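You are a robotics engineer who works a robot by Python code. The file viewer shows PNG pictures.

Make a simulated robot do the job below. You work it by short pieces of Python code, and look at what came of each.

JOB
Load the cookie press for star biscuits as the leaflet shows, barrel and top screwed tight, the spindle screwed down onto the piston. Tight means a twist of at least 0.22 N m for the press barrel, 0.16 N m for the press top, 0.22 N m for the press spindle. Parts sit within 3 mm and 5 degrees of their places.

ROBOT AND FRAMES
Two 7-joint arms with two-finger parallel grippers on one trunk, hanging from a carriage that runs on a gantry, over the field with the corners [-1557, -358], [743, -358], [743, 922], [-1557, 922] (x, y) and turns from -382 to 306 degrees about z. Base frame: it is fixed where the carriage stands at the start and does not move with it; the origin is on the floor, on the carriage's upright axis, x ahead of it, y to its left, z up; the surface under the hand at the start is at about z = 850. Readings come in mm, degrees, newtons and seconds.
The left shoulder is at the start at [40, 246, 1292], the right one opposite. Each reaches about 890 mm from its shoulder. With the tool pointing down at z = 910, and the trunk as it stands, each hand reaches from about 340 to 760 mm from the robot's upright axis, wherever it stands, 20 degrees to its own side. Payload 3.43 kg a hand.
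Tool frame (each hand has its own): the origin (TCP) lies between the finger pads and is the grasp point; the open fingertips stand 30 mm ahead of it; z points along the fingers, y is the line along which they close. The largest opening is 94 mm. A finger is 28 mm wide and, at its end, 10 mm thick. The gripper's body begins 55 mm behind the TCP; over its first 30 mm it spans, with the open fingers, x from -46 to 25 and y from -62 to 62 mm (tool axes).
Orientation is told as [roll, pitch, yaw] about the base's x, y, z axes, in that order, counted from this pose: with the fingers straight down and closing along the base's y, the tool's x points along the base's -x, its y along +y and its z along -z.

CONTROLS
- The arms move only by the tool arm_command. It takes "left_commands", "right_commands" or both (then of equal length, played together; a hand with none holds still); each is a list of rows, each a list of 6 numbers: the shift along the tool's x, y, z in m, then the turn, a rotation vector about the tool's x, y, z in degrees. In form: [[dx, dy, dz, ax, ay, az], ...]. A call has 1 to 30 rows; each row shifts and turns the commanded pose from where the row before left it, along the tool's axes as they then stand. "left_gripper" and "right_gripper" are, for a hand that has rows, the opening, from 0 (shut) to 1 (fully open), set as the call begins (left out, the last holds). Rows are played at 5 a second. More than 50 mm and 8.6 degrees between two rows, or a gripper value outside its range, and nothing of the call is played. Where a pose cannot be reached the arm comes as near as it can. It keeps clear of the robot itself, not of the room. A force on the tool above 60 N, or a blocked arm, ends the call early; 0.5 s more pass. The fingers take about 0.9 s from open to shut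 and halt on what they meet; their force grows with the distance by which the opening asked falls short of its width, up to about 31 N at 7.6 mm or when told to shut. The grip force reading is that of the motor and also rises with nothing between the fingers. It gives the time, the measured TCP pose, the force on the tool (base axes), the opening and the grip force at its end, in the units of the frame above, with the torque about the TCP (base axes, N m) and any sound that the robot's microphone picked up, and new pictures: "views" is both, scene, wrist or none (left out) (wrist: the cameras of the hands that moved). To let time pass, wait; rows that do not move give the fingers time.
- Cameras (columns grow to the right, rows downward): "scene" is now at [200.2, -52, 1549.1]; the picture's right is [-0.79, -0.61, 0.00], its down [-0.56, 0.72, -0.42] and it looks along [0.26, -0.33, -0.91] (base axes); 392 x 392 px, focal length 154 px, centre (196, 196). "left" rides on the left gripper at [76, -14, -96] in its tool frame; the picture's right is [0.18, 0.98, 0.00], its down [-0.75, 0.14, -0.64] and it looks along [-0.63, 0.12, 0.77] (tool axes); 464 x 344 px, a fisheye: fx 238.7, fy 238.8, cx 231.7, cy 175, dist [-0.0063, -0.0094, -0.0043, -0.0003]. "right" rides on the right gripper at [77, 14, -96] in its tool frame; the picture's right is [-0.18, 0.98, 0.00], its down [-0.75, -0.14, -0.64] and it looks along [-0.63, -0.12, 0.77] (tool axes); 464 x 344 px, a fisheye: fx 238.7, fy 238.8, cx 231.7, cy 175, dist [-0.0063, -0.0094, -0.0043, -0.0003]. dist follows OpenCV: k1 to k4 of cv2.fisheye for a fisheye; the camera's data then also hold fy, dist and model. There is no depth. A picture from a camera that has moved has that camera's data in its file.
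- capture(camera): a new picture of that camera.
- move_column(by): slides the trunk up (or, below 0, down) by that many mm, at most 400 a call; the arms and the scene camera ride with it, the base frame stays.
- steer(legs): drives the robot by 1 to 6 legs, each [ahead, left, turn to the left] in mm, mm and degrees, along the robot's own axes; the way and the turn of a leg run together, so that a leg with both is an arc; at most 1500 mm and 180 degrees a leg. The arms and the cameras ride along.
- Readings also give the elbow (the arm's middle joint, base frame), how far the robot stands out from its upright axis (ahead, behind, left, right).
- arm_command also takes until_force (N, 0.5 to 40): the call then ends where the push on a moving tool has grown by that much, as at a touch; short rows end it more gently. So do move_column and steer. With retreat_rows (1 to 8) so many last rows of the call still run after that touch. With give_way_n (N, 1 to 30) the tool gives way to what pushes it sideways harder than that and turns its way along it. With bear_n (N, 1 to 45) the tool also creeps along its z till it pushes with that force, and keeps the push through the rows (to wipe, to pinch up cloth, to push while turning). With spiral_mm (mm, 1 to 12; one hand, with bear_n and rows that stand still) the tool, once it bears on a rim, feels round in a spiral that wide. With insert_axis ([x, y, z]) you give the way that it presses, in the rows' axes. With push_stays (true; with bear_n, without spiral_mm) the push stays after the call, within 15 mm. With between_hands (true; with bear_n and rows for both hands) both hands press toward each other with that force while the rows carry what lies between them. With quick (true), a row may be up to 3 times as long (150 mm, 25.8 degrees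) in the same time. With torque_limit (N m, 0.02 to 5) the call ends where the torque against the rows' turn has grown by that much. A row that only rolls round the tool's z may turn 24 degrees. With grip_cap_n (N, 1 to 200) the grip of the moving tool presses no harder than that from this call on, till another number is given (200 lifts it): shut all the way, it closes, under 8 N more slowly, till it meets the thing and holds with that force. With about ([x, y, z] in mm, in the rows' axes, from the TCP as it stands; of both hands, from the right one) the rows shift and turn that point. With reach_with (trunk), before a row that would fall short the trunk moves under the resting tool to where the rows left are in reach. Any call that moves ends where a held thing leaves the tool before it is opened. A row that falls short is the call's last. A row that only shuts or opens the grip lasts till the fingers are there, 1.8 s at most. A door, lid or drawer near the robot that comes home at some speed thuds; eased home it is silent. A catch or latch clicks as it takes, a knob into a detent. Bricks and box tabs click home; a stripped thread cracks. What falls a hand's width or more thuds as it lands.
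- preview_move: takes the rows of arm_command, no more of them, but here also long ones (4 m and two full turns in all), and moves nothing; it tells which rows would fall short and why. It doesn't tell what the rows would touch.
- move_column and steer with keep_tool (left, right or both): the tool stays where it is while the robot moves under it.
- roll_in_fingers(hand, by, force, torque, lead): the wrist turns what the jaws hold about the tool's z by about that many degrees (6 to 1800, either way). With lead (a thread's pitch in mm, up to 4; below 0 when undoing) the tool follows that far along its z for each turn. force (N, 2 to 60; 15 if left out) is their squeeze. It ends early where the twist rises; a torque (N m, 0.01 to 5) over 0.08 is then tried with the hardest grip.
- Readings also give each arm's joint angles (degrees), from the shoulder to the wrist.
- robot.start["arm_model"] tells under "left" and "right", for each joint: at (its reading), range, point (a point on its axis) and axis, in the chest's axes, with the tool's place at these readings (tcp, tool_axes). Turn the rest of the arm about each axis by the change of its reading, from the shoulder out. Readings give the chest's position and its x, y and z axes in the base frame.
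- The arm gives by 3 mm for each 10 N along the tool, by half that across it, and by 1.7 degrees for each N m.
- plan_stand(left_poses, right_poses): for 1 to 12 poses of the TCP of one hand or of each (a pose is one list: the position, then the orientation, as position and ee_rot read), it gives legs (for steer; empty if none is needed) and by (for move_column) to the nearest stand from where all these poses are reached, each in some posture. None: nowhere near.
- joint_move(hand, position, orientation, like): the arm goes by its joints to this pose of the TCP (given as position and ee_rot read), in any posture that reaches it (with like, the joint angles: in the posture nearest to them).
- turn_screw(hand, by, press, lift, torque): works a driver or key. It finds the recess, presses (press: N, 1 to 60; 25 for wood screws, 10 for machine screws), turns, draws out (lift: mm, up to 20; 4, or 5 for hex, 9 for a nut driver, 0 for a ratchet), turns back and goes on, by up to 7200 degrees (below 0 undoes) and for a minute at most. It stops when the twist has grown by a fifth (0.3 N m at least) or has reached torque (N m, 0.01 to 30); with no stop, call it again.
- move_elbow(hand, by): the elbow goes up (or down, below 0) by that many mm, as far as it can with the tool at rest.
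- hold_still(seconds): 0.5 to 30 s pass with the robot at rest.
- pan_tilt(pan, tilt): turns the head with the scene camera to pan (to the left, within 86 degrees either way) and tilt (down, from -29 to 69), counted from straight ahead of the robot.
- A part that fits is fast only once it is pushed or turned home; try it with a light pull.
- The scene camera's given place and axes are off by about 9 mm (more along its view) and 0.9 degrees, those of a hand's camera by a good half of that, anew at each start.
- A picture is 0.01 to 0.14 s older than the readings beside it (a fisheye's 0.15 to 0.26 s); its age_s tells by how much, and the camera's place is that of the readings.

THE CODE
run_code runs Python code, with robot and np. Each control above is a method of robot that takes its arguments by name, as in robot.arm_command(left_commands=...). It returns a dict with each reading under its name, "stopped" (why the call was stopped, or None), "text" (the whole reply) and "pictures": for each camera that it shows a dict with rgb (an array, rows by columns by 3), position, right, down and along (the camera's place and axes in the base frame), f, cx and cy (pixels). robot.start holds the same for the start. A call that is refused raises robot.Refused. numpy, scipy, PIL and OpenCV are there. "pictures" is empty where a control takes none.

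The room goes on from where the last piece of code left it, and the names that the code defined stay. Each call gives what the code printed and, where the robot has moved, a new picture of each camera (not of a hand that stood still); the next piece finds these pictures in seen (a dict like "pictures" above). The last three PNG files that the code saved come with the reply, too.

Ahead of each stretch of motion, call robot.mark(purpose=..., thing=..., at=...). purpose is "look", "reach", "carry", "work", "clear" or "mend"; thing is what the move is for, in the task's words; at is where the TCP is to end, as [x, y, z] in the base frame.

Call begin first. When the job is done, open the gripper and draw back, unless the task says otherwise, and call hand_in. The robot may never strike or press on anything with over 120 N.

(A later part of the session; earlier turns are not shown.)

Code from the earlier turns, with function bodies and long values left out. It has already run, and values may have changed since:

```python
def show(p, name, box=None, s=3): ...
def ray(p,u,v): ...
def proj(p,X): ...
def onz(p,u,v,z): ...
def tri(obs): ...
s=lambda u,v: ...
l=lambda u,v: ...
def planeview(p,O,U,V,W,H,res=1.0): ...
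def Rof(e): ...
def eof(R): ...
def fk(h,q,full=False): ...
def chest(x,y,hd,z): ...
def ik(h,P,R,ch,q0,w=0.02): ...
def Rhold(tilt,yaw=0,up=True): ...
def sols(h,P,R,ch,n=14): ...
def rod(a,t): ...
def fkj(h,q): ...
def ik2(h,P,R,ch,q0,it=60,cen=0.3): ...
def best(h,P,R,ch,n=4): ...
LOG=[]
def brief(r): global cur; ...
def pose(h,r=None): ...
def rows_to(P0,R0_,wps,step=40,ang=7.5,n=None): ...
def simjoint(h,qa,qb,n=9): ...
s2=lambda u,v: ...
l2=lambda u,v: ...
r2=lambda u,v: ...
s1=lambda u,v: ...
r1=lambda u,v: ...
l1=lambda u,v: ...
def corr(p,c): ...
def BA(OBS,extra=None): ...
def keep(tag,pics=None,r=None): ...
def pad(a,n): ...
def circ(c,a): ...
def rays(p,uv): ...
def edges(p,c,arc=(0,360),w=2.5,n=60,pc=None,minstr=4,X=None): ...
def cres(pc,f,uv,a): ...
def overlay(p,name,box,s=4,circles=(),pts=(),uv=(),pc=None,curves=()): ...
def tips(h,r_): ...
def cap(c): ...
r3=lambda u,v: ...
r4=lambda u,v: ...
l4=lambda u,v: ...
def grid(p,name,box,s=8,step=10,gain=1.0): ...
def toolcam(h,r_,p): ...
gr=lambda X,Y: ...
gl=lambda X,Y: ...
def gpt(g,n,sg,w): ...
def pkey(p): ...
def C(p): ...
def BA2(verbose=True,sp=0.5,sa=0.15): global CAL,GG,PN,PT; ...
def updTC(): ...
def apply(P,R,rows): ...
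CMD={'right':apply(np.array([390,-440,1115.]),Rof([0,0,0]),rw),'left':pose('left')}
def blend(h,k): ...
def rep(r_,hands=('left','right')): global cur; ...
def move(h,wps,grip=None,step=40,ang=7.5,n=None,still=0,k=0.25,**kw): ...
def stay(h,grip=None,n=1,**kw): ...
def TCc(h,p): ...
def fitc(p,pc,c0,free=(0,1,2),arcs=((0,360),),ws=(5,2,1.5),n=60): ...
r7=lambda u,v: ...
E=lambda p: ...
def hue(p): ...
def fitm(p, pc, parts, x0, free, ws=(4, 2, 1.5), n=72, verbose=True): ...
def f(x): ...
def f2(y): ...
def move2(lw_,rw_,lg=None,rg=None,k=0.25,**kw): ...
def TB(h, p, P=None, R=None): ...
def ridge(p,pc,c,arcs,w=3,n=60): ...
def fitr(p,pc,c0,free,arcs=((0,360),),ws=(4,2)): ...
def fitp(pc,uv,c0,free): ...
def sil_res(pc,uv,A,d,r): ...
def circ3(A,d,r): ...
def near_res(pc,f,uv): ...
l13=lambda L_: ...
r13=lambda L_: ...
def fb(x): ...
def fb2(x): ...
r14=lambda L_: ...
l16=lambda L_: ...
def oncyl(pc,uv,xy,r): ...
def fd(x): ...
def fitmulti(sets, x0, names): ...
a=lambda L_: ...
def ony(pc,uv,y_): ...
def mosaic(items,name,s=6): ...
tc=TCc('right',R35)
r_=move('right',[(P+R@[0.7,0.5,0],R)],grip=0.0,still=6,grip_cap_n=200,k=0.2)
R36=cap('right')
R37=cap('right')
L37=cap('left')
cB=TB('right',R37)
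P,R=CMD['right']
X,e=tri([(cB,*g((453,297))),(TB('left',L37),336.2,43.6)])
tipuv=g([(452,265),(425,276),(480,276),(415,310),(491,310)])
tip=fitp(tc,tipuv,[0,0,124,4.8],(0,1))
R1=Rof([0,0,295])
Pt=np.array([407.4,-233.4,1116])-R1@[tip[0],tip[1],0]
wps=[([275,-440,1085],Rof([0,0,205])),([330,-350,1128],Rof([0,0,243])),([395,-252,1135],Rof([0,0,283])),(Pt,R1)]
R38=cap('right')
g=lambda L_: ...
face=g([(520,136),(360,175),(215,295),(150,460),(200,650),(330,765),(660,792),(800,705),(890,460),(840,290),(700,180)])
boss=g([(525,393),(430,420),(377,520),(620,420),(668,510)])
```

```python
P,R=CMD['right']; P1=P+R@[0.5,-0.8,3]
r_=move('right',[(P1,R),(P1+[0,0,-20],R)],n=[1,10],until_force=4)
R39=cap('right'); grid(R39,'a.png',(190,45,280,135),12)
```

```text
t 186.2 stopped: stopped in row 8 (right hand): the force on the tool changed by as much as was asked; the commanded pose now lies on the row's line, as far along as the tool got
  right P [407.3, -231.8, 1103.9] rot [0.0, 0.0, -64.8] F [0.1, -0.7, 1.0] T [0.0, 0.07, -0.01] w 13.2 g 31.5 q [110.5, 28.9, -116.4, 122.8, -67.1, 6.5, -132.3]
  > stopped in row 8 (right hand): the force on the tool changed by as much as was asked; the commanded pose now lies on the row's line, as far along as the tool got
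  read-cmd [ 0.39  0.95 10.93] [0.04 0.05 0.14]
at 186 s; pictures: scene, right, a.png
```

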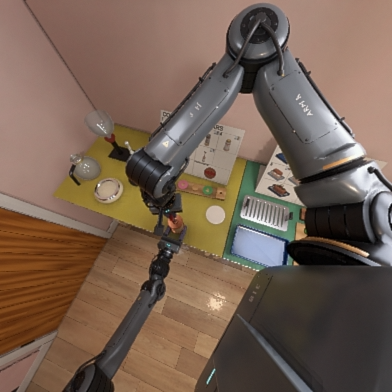

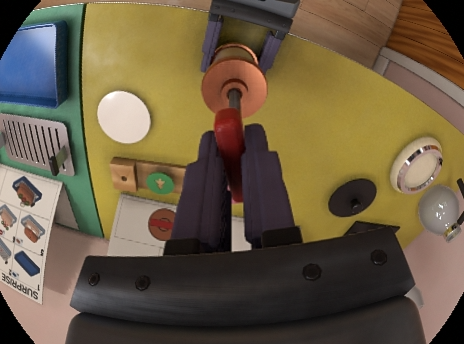

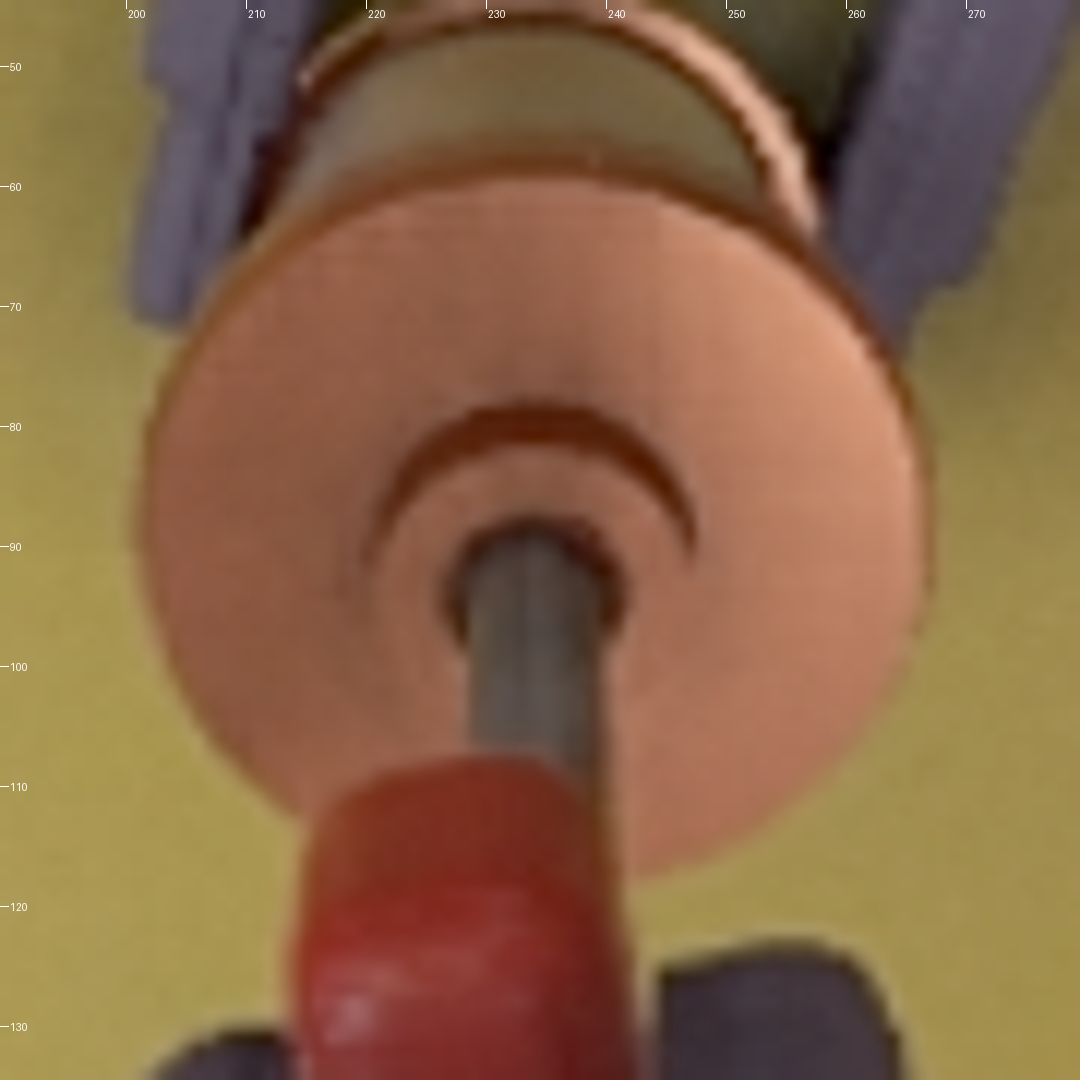

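```python
robot.mark(purpose='work',thing='press spindle',at=[407.3,-233,1092])
def topfit(p,z0):
    # depth and place of the top's face in the hand's frame, from its outline
    c,u=fitm(p,tc,[(hue(p),1,0,(-125,-75)),(hue(p),1,0,(75,150)),(hue(p),1,0,(195,235))],[0,0,z0,31.6],(0,1,2),ws=(3,2,1.5),verbose=False)
    return c,u
Z=[0,0,0,0,0,0]
rep(robot.arm_command(right_commands=[Z]*2+[[0,0,0,0,0,15]]*18+[Z]*1,bear_n=5,torque_limit=0.12))
blend('right',1)
R40=cap('right'); grid(R40,'a.png',(190,45,280,135),12)
```

```text
t 190.6 stopped: None
  left P [406.2, -216.7, 870.9] rot [0.4, 79.9, 90.0] F [-1.3, 1.3, 1.2] T [0.14, -0.09, 0.01] w 63.0 g 31.1 q [38.4, 20.5, -107.2, 76.4, 25.3, 13.7, -132.8]
  right P [406.6, -231.4, 1101.4] rot [-0.2, 0.1, 24.9] F [0.7, -1.7, 2.8] T [-0.26, 0.18, 0.01] w 13.2 g 31.0 q [92.6, 33.0, -95.8, 120.9, -85.3, -0.4, 134.6]
at 191 s; pictures: scene, right, a.png
```

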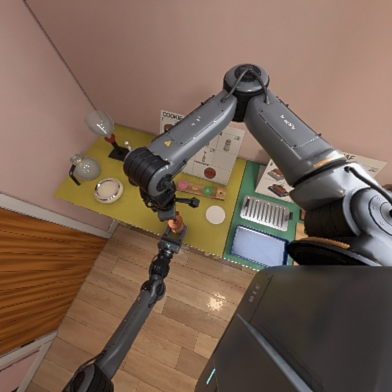

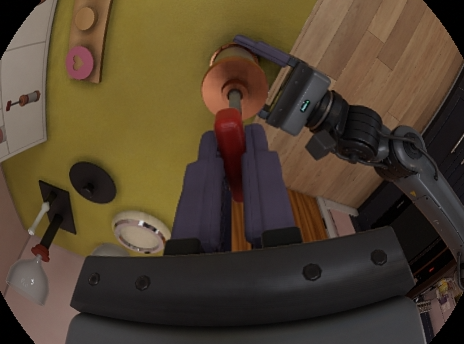

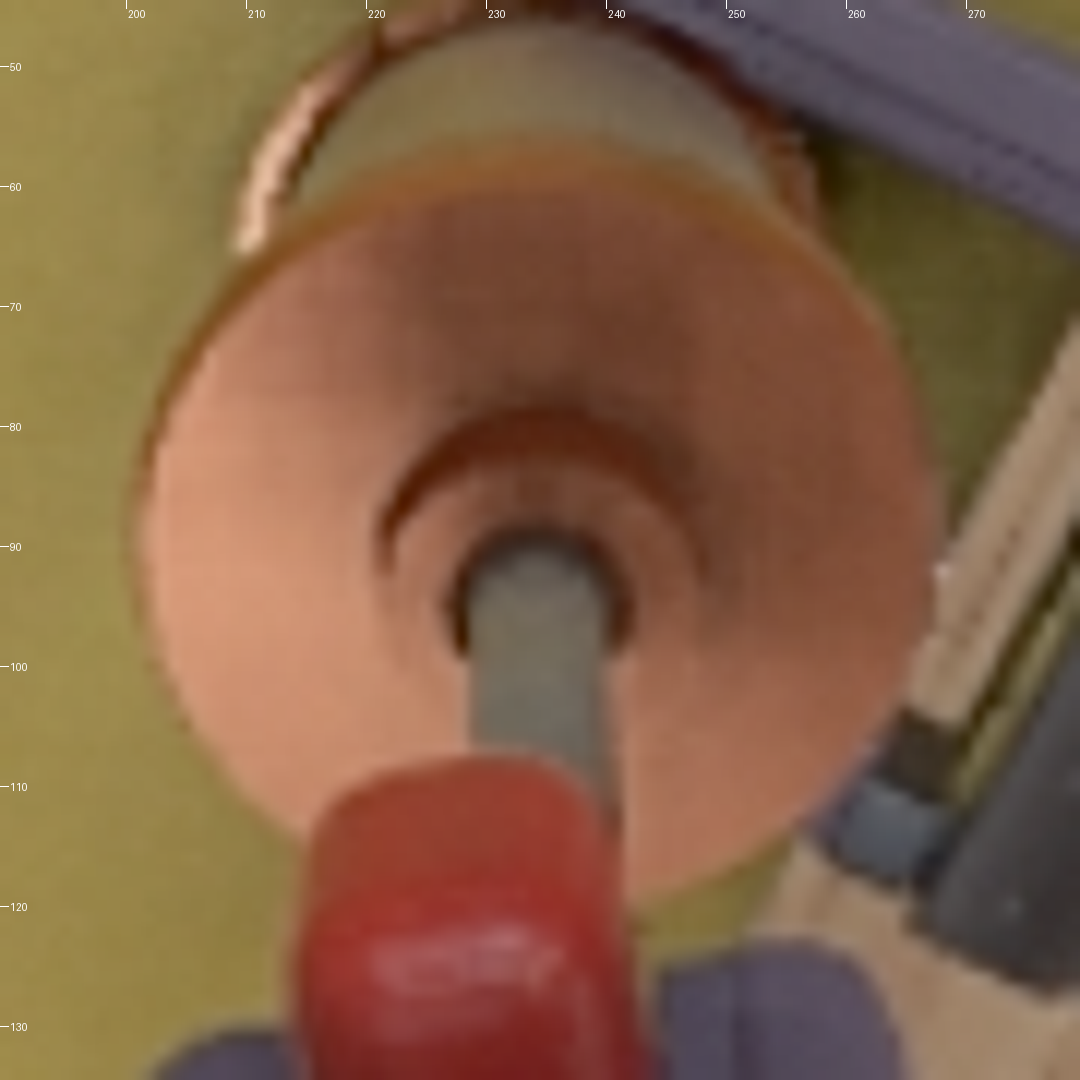

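```python
P,R=CMD['right']; sh=R.T@np.array([0.4,-1.0,0.5])/1000
rep(robot.arm_command(right_commands=[Z,[*map(float,sh),0,0,0]]+[[0,0,0,0,0,-22.5]]*8+[Z],right_gripper=0.76),('right',))
blend('right',1)
R41=cap('right'); grid(R41,'a.png',(170,45,310,220),7)
```

```text
t 194.4 stopped: None
  right P [407.2, -231.4, 1099.8] rot [0.2, 0.0, -154.6] F [-0.9, 0.3, -0.3] T [0.03, 0.01, 0.01] w 71.7 g 0.0 q [114.9, 26.6, -122.5, 123.3, -61.1, 7.7, -41.4]
at 194 s; pictures: scene, right, a.png
```

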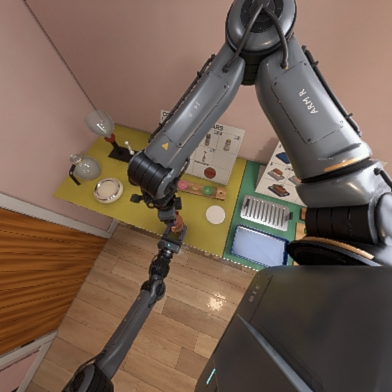

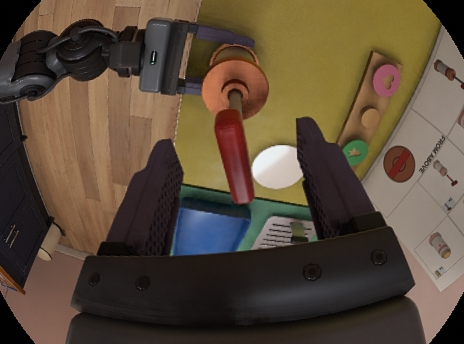

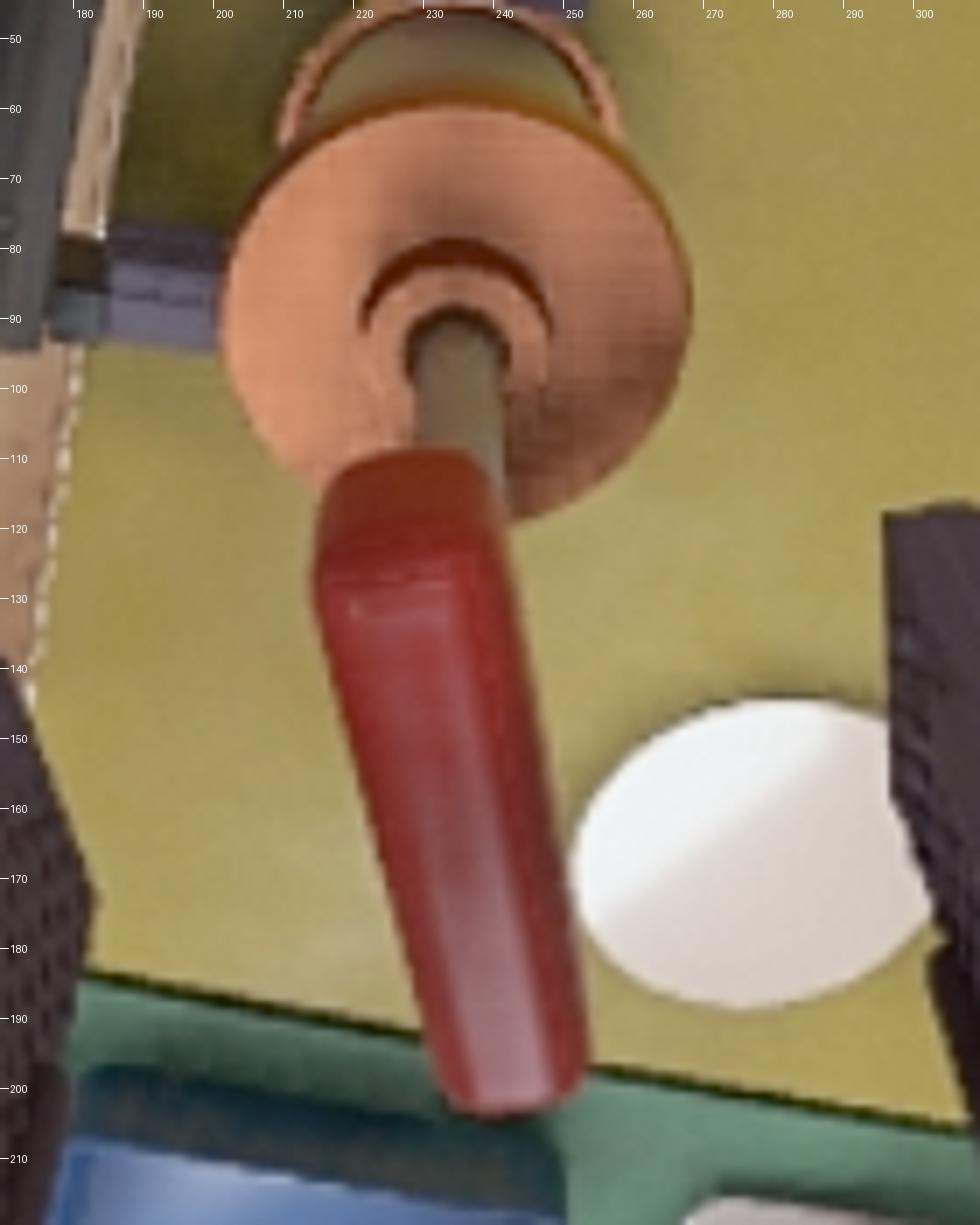

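```python
def stroke(deg=180,per=10,lim=0.08):
    stay('right',grip=0,grip_cap_n=16,n=1)
    n=int(round(deg/per))
    r_=rep(robot.arm_command(right_commands=[[0,0,0,0,0,deg/n]]*n+[Z],bear_n=3,torque_limit=lim)); blend('right',1)
    return r_
def back(shift=(0,0,0)):
    P,R=CMD['right']; sh=R.T@np.array(shift,float)/1000
    r_=rep(robot.arm_command(right_commands=[Z,[*map(float,sh),0,0,0]]+[[0,0,0,0,0,-22.5]]*8+[Z],right_gripper=0.76),('right',)); blend('right',1)
    return r_
r_=stroke()
R42=cap('right'); grid(R42,'a.png',(170,45,310,220),6)
```

```text
t 197.5 stopped: None
  right P [407.6, -231.4, 1099.8] rot [0.2, 0.0, -155.2] F [0.4, 0.4, -0.2] T [-0.01, 0.02, 0.04] w 13.1 g 13.2 q [114.8, 26.6, -122.5, 123.2, -61.2, 7.7, -40.9]
  > left_mean force: [0.15, 0.08, 0.76]
  > right_mean force: [0.06, 0.0, -0.07]
t 201.5 stopped: None
  left P [406.3, -216.8, 870.9] rot [1.7, 80.0, 91.3] F [0.0, -0.3, 0.5] T [0.13, 0.0, -0.02] w 63.0 g 30.6 q [38.5, 20.6, -107.2, 76.6, 25.1, 13.7, -132.6]
  right P [406.3, -231.9, 1096.9] rot [-0.2, 0.1, 25.1] F [-0.3, 0.3, 2.4] T [0.02, 0.06, 0.06] w 13.1 g 13.6 q [99.8, 32.0, -104.9, 121.4, -77.7, 2.1, 135.3]
at 202 s; pictures: scene, right, a.png
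```

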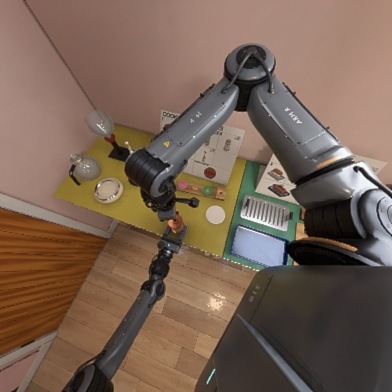

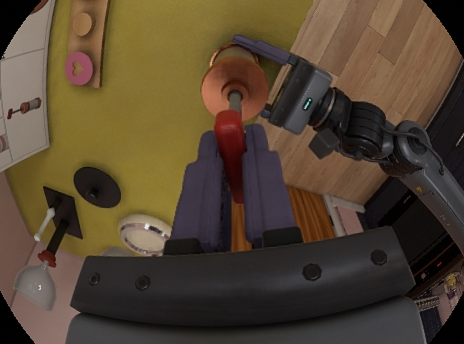

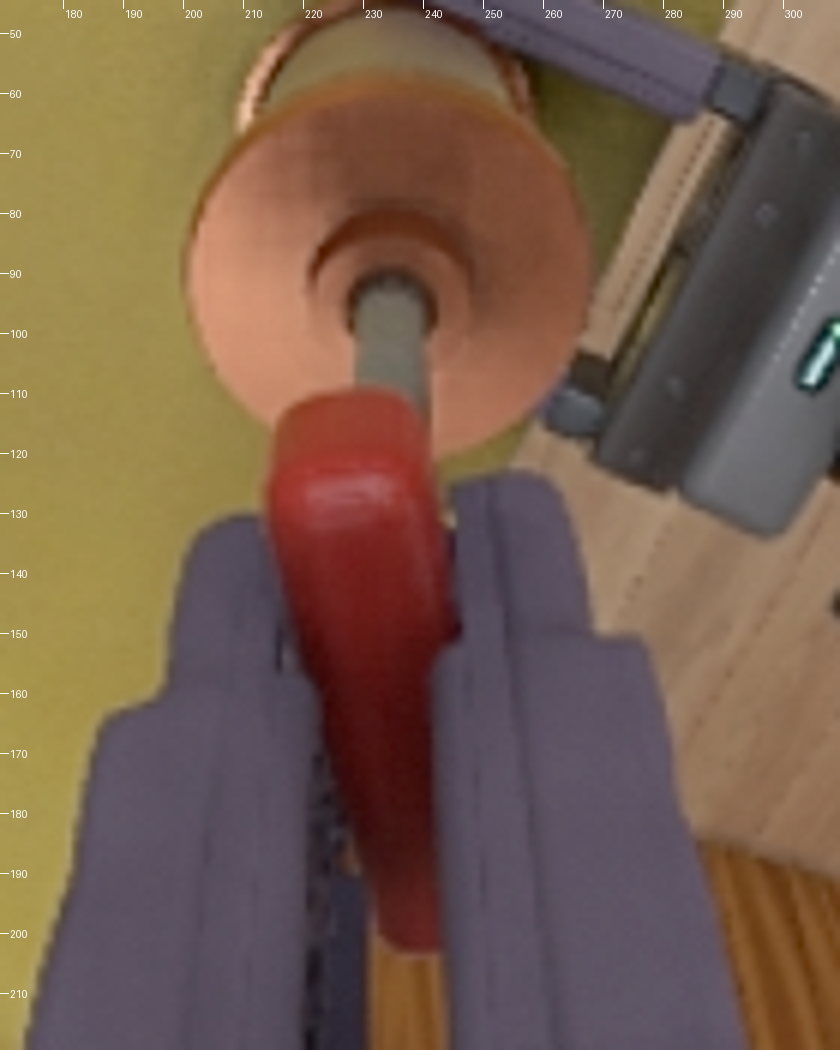

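```python
for i in range(3):
    back((0,0,0.8))
    r_=stroke()
    if r_['stopped']: break
R43=cap('right'); grid(R43,'a.png',(170,45,310,220),6)
```

```text
t 204.9 stopped: None
  right P [406.8, -231.6, 1096.4] rot [0.0, 0.1, -154.8] F [0.3, -0.2, -0.3] T [-0.01, 0.02, 0.01] w 71.6 g 0.1 q [114.3, 26.5, -122.6, 123.0, -60.9, 7.2, -41.2]
t 208.1 stopped: None
  right P [407.3, -231.7, 1096.4] rot [0.1, 0.0, -154.8] F [0.0, -0.6, -0.1] T [-0.02, 0.0, 0.0] w 13.4 g 15.5 q [114.2, 26.4, -122.6, 122.9, -60.9, 7.2, -41.3]
  > left_mean force: [0.01, 0.21, 0.87]
  > right_mean force: [0.01, 0.04, -0.07]
t 212.6 stopped: None
  left P [406.3, -216.5, 871.0] rot [2.2, 80.1, 91.8] F [0.5, 1.3, 0.4] T [0.02, 0.02, -0.07] w 63.0 g 30.6 q [38.3, 20.5, -107.1, 76.1, 25.3, 14.1, -132.5]
  right P [407.5, -231.8, 1094.7] rot [-0.1, 0.2, 25.1] F [-0.3, -1.9, 1.8] T [-0.06, -0.02, 0.04] w 13.4 g 15.1 q [99.2, 31.8, -104.9, 121.2, -77.6, 1.4, 135.4]
t 216.1 stopped: None
  right P [407.5, -230.6, 1094.5] rot [0.0, 0.0, -154.7] F [0.2, -1.0, 0.3] T [0.01, -0.03, -0.02] w 71.8 g 0.1 q [113.6, 26.3, -122.7, 122.6, -60.9, 6.6, -41.5]
t 219.4 stopped: None
  right P [407.2, -230.9, 1094.8] rot [0.1, -0.1, -154.7] F [0.0, 0.1, -0.9] T [0.01, 0.01, 0.04] w 13.6 g 15.1 q [114.6, 26.0, -123.4, 122.9, -60.1, 7.2, -41.2]
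  > left_mean force: [-0.07, 0.34, 1.05]
  > right_mean force: [0.14, -0.05, 0.02]
t 223.4 stopped: None
  left P [406.3, -216.6, 871.0] rot [2.5, 79.9, 92.2] F [0.2, 0.9, -0.3] T [0.14, 0.11, -0.03] w 63.0 g 30.6 q [38.4, 20.5, -107.1, 76.3, 25.1, 13.9, -132.4]
  right P [406.4, -231.2, 1092.3] rot [-0.2, 0.2, 24.9] F [-0.5, -0.6, 2.1] T [-0.1, 0.0, 0.04] w 13.6 g 15.7 q [99.2, 31.8, -105.4, 121.0, -77.1, 1.5, 135.2]
t 226.9 stopped: None
  right P [406.2, -230.8, 1092.7] rot [0.2, 0.0, -154.8] F [-0.3, 0.3, 0.4] T [-0.03, -0.01, 0.0] w 71.6 g 0.1 q [114.4, 25.8, -123.8, 122.8, -59.9, 6.8, -41.2]
t 230.2 stopped: None
  right P [406.4, -230.9, 1092.6] rot [0.2, 0.0, -154.9] F [0.3, 0.4, -0.1] T [0.03, -0.01, -0.02] w 13.5 g 13.2 q [114.4, 25.9, -123.7, 122.8, -59.9, 6.7, -41.2]
  > left_mean force: [0.08, 0.08, 1.23]
  > right_mean force: [0.05, 0.07, 0.08]
t 234.4 stopped: None
  left P [406.3, -216.6, 870.9] rot [2.5, 79.9, 92.0] F [0.9, 1.1, 0.7] T [0.0, 0.08, -0.03] w 63.0 g 30.7 q [38.2, 20.4, -107.1, 76.0, 25.3, 14.1, -132.4]
  right P [407.8, -231.7, 1090.1] rot [-0.2, 0.2, 24.9] F [-1.3, -1.3, 3.9] T [-0.01, 0.19, 0.02] w 13.5 g 15.2 q [99.0, 31.7, -105.6, 121.0, -77.0, 1.0, 135.4]
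at 234 s; pictures: scene, right, a.png
```

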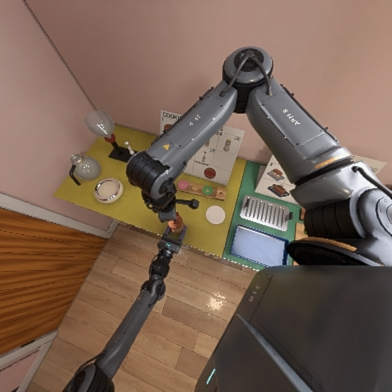

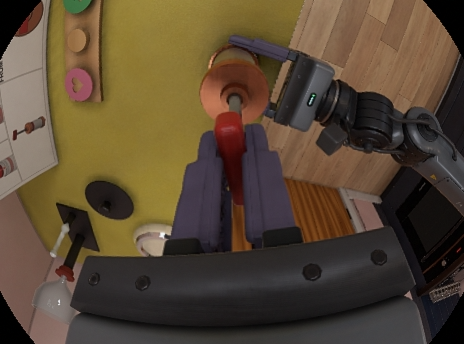

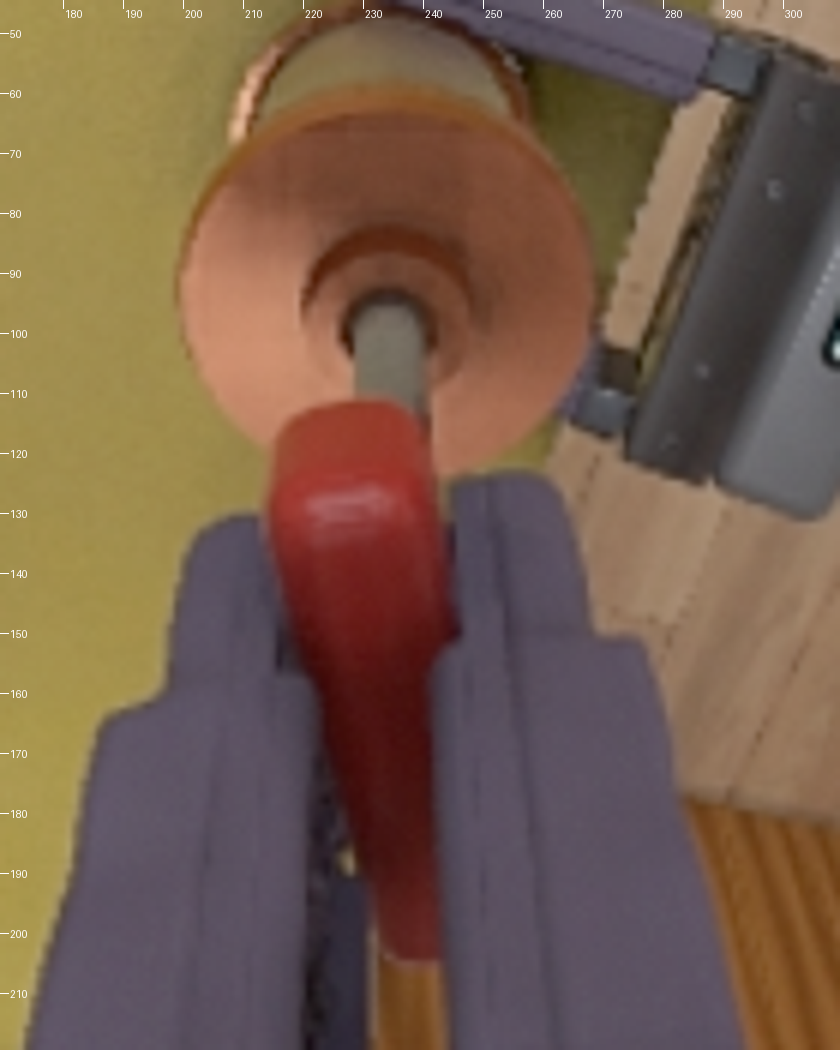

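```python
back((0,0,1.5))
r_=stroke(per=7,lim=0.1)
R44=cap('right'); grid(R44,'a.png',(170,45,310,220),6)
```

```text
t 237.9 stopped: None
  right P [406.8, -232.0, 1093.0] rot [0.1, 0.0, -154.8] F [-0.8, -0.2, 0.8] T [0.0, 0.06, 0.01] w 71.7 g 0.0 q [113.9, 25.9, -123.6, 122.7, -60.0, 6.4, -41.3]
t 241.6 stopped: None
  right P [407.5, -232.4, 1092.7] rot [0.1, 0.0, -154.8] F [0.6, 0.1, -1.1] T [-0.01, 0.0, 0.0] w 13.5 g 16.1 q [113.9, 25.9, -123.6, 122.6, -60.1, 6.4, -41.4]
  > left_mean force: [0.0, 0.16, 1.01]
  > right_mean force: [-0.05, -0.07, 0.03]
t 245.3 stopped: stopped in row 16 (right hand): the torque grew by the amount asked; the commanded pose is now the measured one
  left P [406.3, -216.5, 871.0] rot [1.9, 80.1, 91.5] F [0.1, 1.2, 1.8] T [0.23, 0.02, -0.08] w 63.0 g 30.6 q [38.0, 20.2, -107.1, 75.6, 25.5, 14.3, -132.5]
  right P [407.9, -231.9, 1091.2] rot [0.0, 0.3, 103.9] F [-0.8, -0.3, -0.2] T [-0.1, -0.01, 0.03] w 13.5 g 15.1 q [104.8, 29.9, -112.8, 121.6, -70.7, 3.0, 57.7]
  > stopped in row 16 (right hand): the torque grew by the amount asked; the commanded pose is now the measured one
at 245 s; pictures: scene, right, a.png
```

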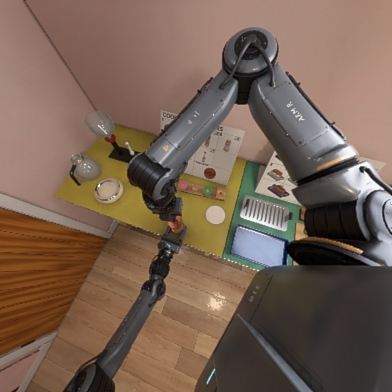

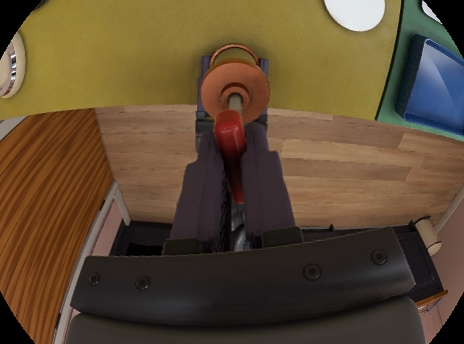

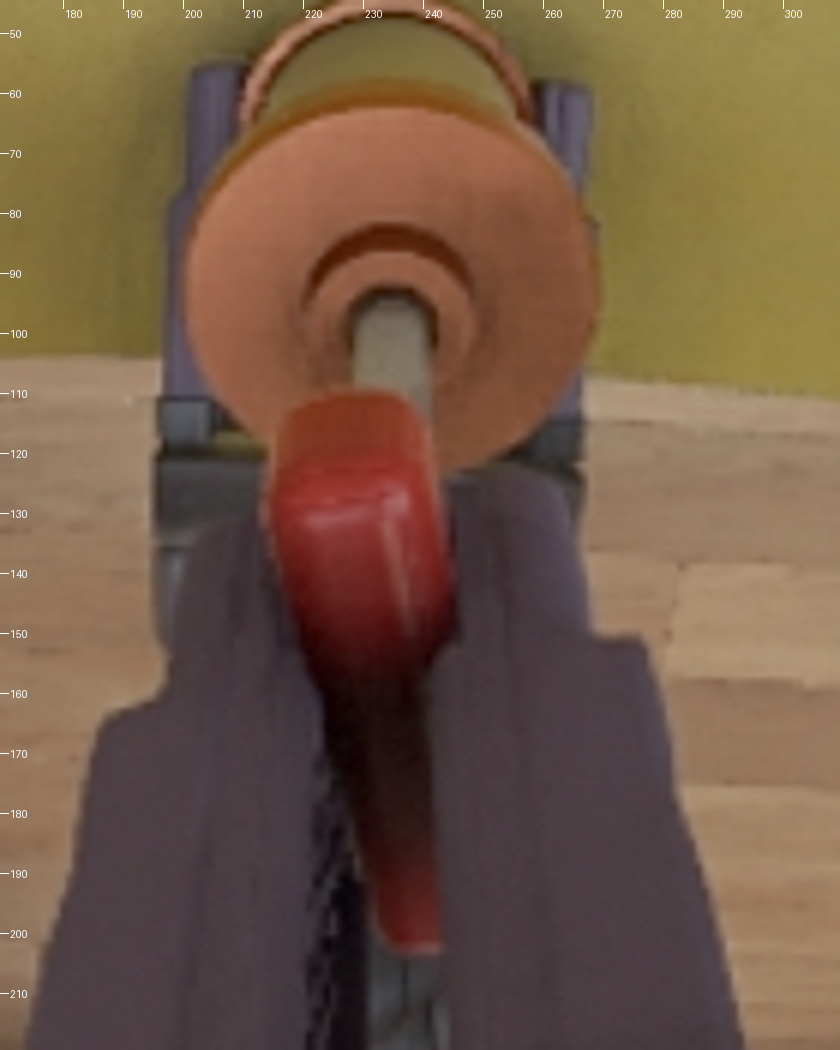

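```python
stay('right',grip=0,grip_cap_n=200,n=2)
r_=rep(robot.arm_command(right_commands=[[0,0,0,0,0,2]]*28,torque_limit=0.27)); blend('right',1)
```

```text
t 246.0 stopped: None
  right P [407.9, -231.9, 1091.2] rot [0.1, 0.4, 104.0] F [-0.2, 0.9, -0.7] T [-0.05, -0.02, 0.0] w 13.1 g 30.8 q [104.8, 29.9, -112.8, 121.6, -70.7, 3.1, 57.6]
  > left_mean force: [0.32, 0.29, 0.25]
  > right_mean force: [-0.07, -0.56, 0.71]
t 250.1 stopped: stopped in row 8 (right hand): the torque grew by the amount asked; the commanded pose is now the measured one
  left P [406.9, -217.2, 870.4] rot [1.5, 80.1, 90.9] F [-0.2, 1.6, 1.3] T [0.15, -0.05, -0.13] w 63.0 g 30.6 q [38.1, 20.2, -107.2, 75.3, 25.3, 14.9, -132.4]
  right P [407.6, -231.9, 1091.1] rot [0.0, 0.2, 89.1] F [1.3, -0.3, 0.5] T [0.0, -0.01, 0.06] w 13.1 g 30.6 q [105.2, 29.8, -113.3, 121.6, -70.1, 3.2, 72.3]
  > stopped in row 8 (right hand): the torque grew by the amount asked; the commanded pose is now the measured one
at 250 s; pictures: scene, right
```

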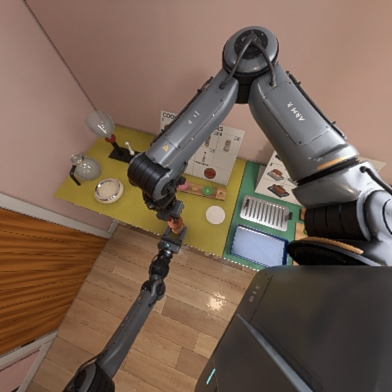

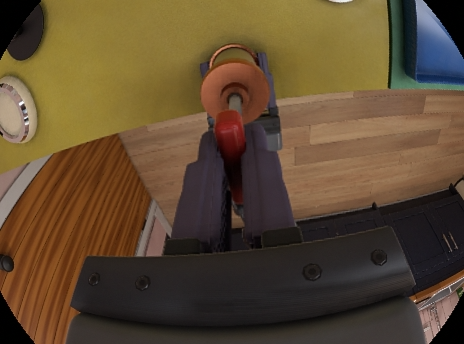

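```python
r_=rep(robot.arm_command(right_commands=[[0,0,0,0,0,1.5]]*2+[Z]*2,torque_limit=0.42)); blend('right',1)
r_=rep(robot.hold_still(seconds=0.5))
```

```text
t 251.3 stopped: None
  left P [406.9, -217.0, 870.4] rot [2.3, 80.2, 91.3] F [0.7, -0.4, 1.0] T [0.25, -0.01, -0.23] w 63.0 g 30.9 q [38.3, 20.2, -107.2, 75.2, 25.1, 15.3, -132.2]
  right P [408.2, -231.6, 1091.1] rot [0.2, 0.2, 86.7] F [-0.8, 0.8, 0.5] T [-0.19, 0.09, 0.2] w 13.1 g 31.1 q [104.9, 29.7, -113.0, 121.3, -70.4, 3.3, 74.7]
  > left_mean force: [0.46, 0.39, 0.08]
  > right_mean force: [-1.09, -0.13, 0.68]
t 251.8 stopped: None
  left P [406.9, -217.0, 870.4] rot [2.3, 80.1, 91.2] F [1.1, 0.4, -0.4] T [-0.27, 0.06, -0.11] w 63.0 g 30.6 q [38.3, 20.2, -107.2, 75.2, 25.1, 15.2, -132.3]
  right P [408.2, -231.6, 1091.1] rot [0.2, 0.3, 86.7] F [-1.3, -1.5, 1.7] T [0.18, 0.11, 0.15] w 13.1 g 30.3 q [104.9, 29.7, -113.0, 121.3, -70.5, 3.3, 74.7]
  > left_mean force: [0.89, 0.98, 0.67]
  > right_mean force: [-1.2, -0.42, 0.38]
at 252 s; pictures: scene
```

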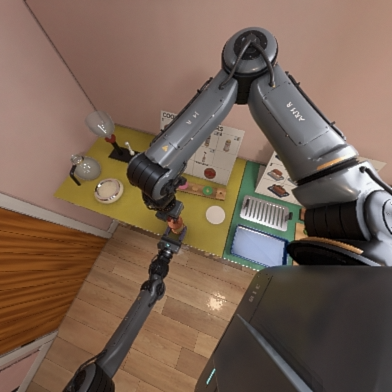

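```python
hist=[]
for i in range(10):
    r_=robot.arm_command(right_commands=[[0,0,0,0,0,2]]); cur=r_; LOG.append(r_)
    tz=r_['right_wrist_torque'][2]; hist.append(tz)
    print(r_['time_s'],'yaw',r_['right_ee_rot'][2],'R',r_['right_wrist_torque'],'L',r_['left_wrist_torque'],r_['left_ee_rot'],r_['stopped'],[l_ for l_ in r_['text'].split('\n') if 'sound' in l_ or 'heard' in l_])
    if tz>=0.36 or (len(hist)>1 and min(hist[-2:])>=0.28): break
blend('right',1)
```

```text
252.4 yaw 84.9 R [-0.07, 0.07, 0.35] L [0.25, 0.09, -0.35] [2.4, 80.1, 91.0] None []
253.0 yaw 82.6 R [-0.17, -0.08, 0.28] L [0.2, 0.04, -0.27] [1.6, 80.1, 90.3] None []
at 253 s; pictures: scene, right
```

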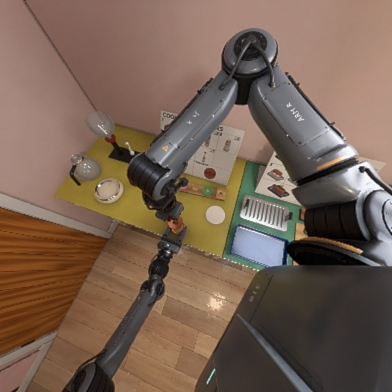

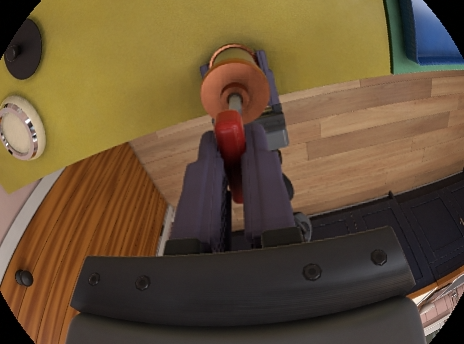

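```python
for i in range(2):
    r_=robot.arm_command(right_commands=[[0,0,0,0,0,2]]); cur=r_; LOG.append(r_)
    tz=r_['right_wrist_torque'][2]; hist.append(tz)
    print(r_['time_s'],'yaw',r_['right_ee_rot'][2],'R',r_['right_wrist_torque'],'L',r_['left_wrist_torque'],r_['stopped'])
    if tz>=0.35: break
print(r_['text']); blend('right',1)
```

```text
253.7 yaw 80.9 R [0.22, 0.04, 0.35] L [-0.24, 0.0, -0.38] None
time_s: 253.7
left_position: [406.7, -216.9, 870.4]
left_ee_rot: [1.6, 80.1, 90.3]
left_ft_force: [0.8, 0.8, 0.3]
left_wrist_torque: [-0.24, 0.0, -0.38]
left_width: 63.0
left_gripper_force: 30.6
left_joint angles: [38.3, 20.0, -107.3, 74.8, 25.0, 15.7, -132.3]
left_elbow: [409.7, 253.0, 1124.3]
right_position: [405.7, -230.7, 1090.8]
right_ee_rot: [0.2, 0.4, 80.9]
right_ft_force: [-0.2, -1.0, 0.4]
right_wrist_torque: [0.22, 0.04, 0.35]
right_width: 13.1
right_gripper_force: 30.6
right_joint angles: [105.0, 29.6, -113.3, 121.5, -70.3, 3.1, 80.7]
right_elbow: [282.1, -471.5, 1453.3]
right joints allow a turn about the tool's z of: [90.0, -260.0]
trunk travel left (down, up): [-620.0, 161.0]
robot x, y, heading: [83.7, 5.2, -18.1]
stands out: [434.0, 94.0, 415.0, 463.0]
chest position: [82.9, 7.1, 1386.4]
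chest axes: [[0.9501, -0.3121, 0.0], [0.3121, 0.9501, 0.0001], [0.0, -0.0001, 1.0]]
head pan, tilt: [-52.2, 65.3]
at 254 s; pictures: scene
```

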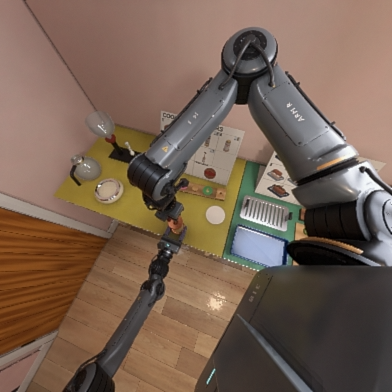

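```python
P,R=CMD['right']
robot.mark(purpose='clear',thing='press spindle',at=[float(P[0]-20),float(P[1]-20),float(P[2]+95)])
rows=[Z]+rows_to(P,R,[(P+[0,0,45],R),(P+[-20,-20,95],R)],n=[2,2])
rep(robot.arm_command(right_commands=rows,right_gripper=0.8),('right',)); blend('right',1)
blend('left',1); P,R=CMD['left']; Pe=P+R@[0,0,-120]+[0,0,25]
robot.mark(purpose='clear',thing='ring',at=[float(v) for v in Pe])
rows=[Z]+rows_to(P,R,[(P+R@[0,0,-60],R),(Pe,R)],n=[3,3])+[Z]
rep(robot.arm_command(left_commands=rows,left_gripper=0.92),('left',)); blend('left',1)
rep(robot.hold_still(seconds=1.0))
RF,LF,SF=cap('right'),cap('left'),cap('scene')
grid(RF,'a.png',(130,0,350,170),6); grid(LF,'b.png',(60,0,400,190),4); show(SF,'c.png',(50,90,290,290),5)
```

```text
t 256.0 stopped: None
  right P [385.7, -251.5, 1187.1] rot [-0.1, 0.2, 80.1] F [0.4, 0.5, -0.4] T [-0.02, -0.03, -0.01] w 75.2 g 0.0 q [122.9, 35.0, -114.4, 129.4, -70.0, 17.6, 83.3]
t 258.4 stopped: None
  left P [407.0, -98.3, 918.8] rot [1.3, 80.0, 90.4] F [0.3, -0.1, 0.5] T [-0.01, -0.02, 0.01] w 87.2 g 0.0 q [41.6, 41.2, -111.0, 97.3, 26.4, 15.5, -136.7]
t 259.4 stopped: None
  left P [407.0, -98.2, 918.6] rot [1.4, 80.0, 90.5] F [0.2, -0.6, 0.3] T [0.0, -0.02, 0.03] w 87.2 g 0.2 q [41.6, 41.2, -111.0, 97.2, 26.4, 15.6, -136.7]
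  right P [385.8, -251.4, 1186.8] rot [0.0, 0.2, 80.1] F [0.2, -0.7, -0.5] T [0.03, -0.02, 0.0] w 75.2 g 0.1 q [122.8, 34.9, -114.4, 129.2, -70.0, 17.6, 83.3]
  > left_mean force: [-0.15, -0.21, -0.12]
  > right_mean force: [-0.1, -0.01, 0.06]
at 259 s; pictures: scene, right, left, a.png, b.png, c.png
```

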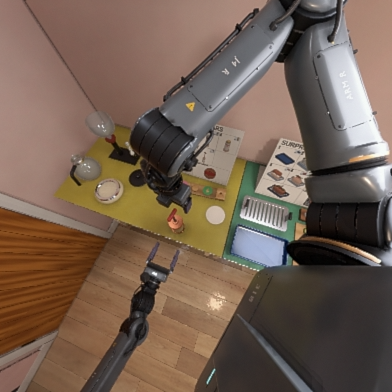

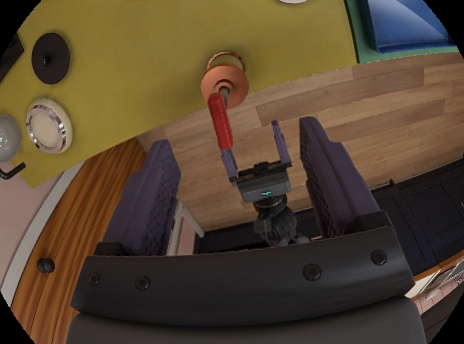

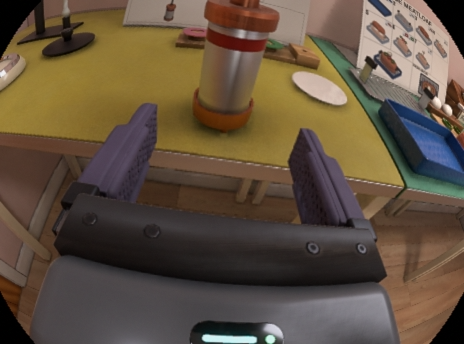

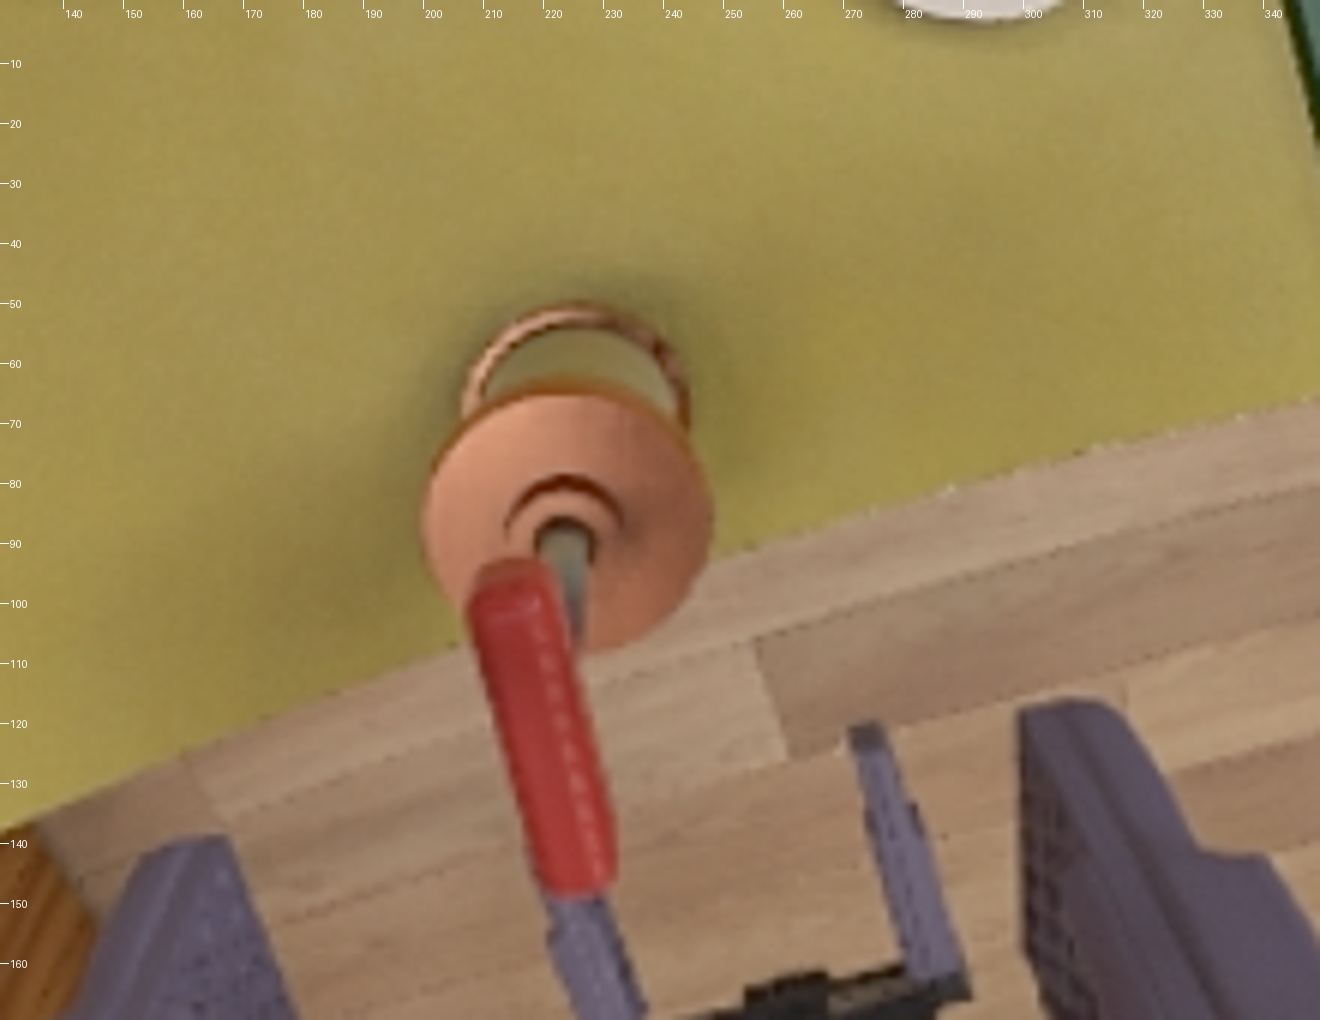

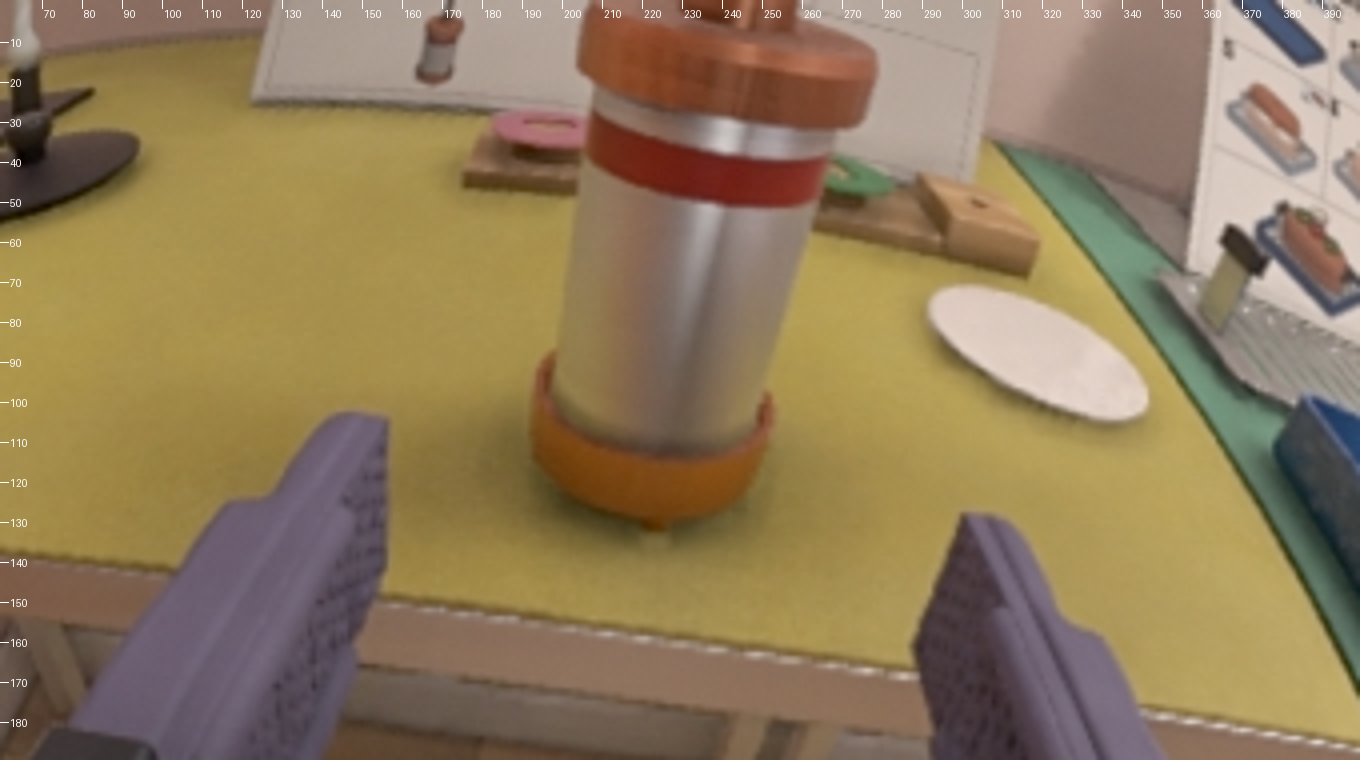

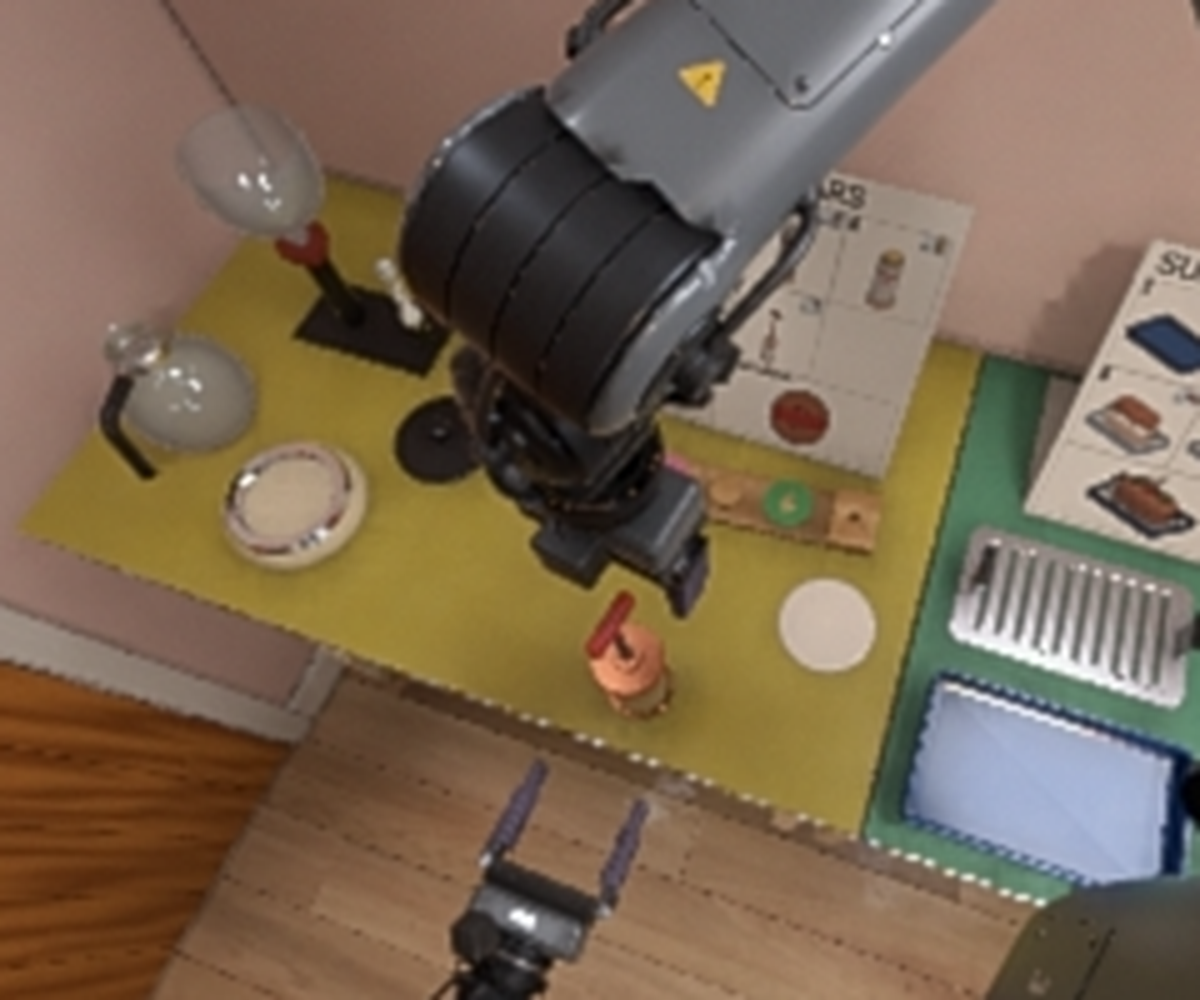

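Request:
hand_in()

```text
Handed in.
```

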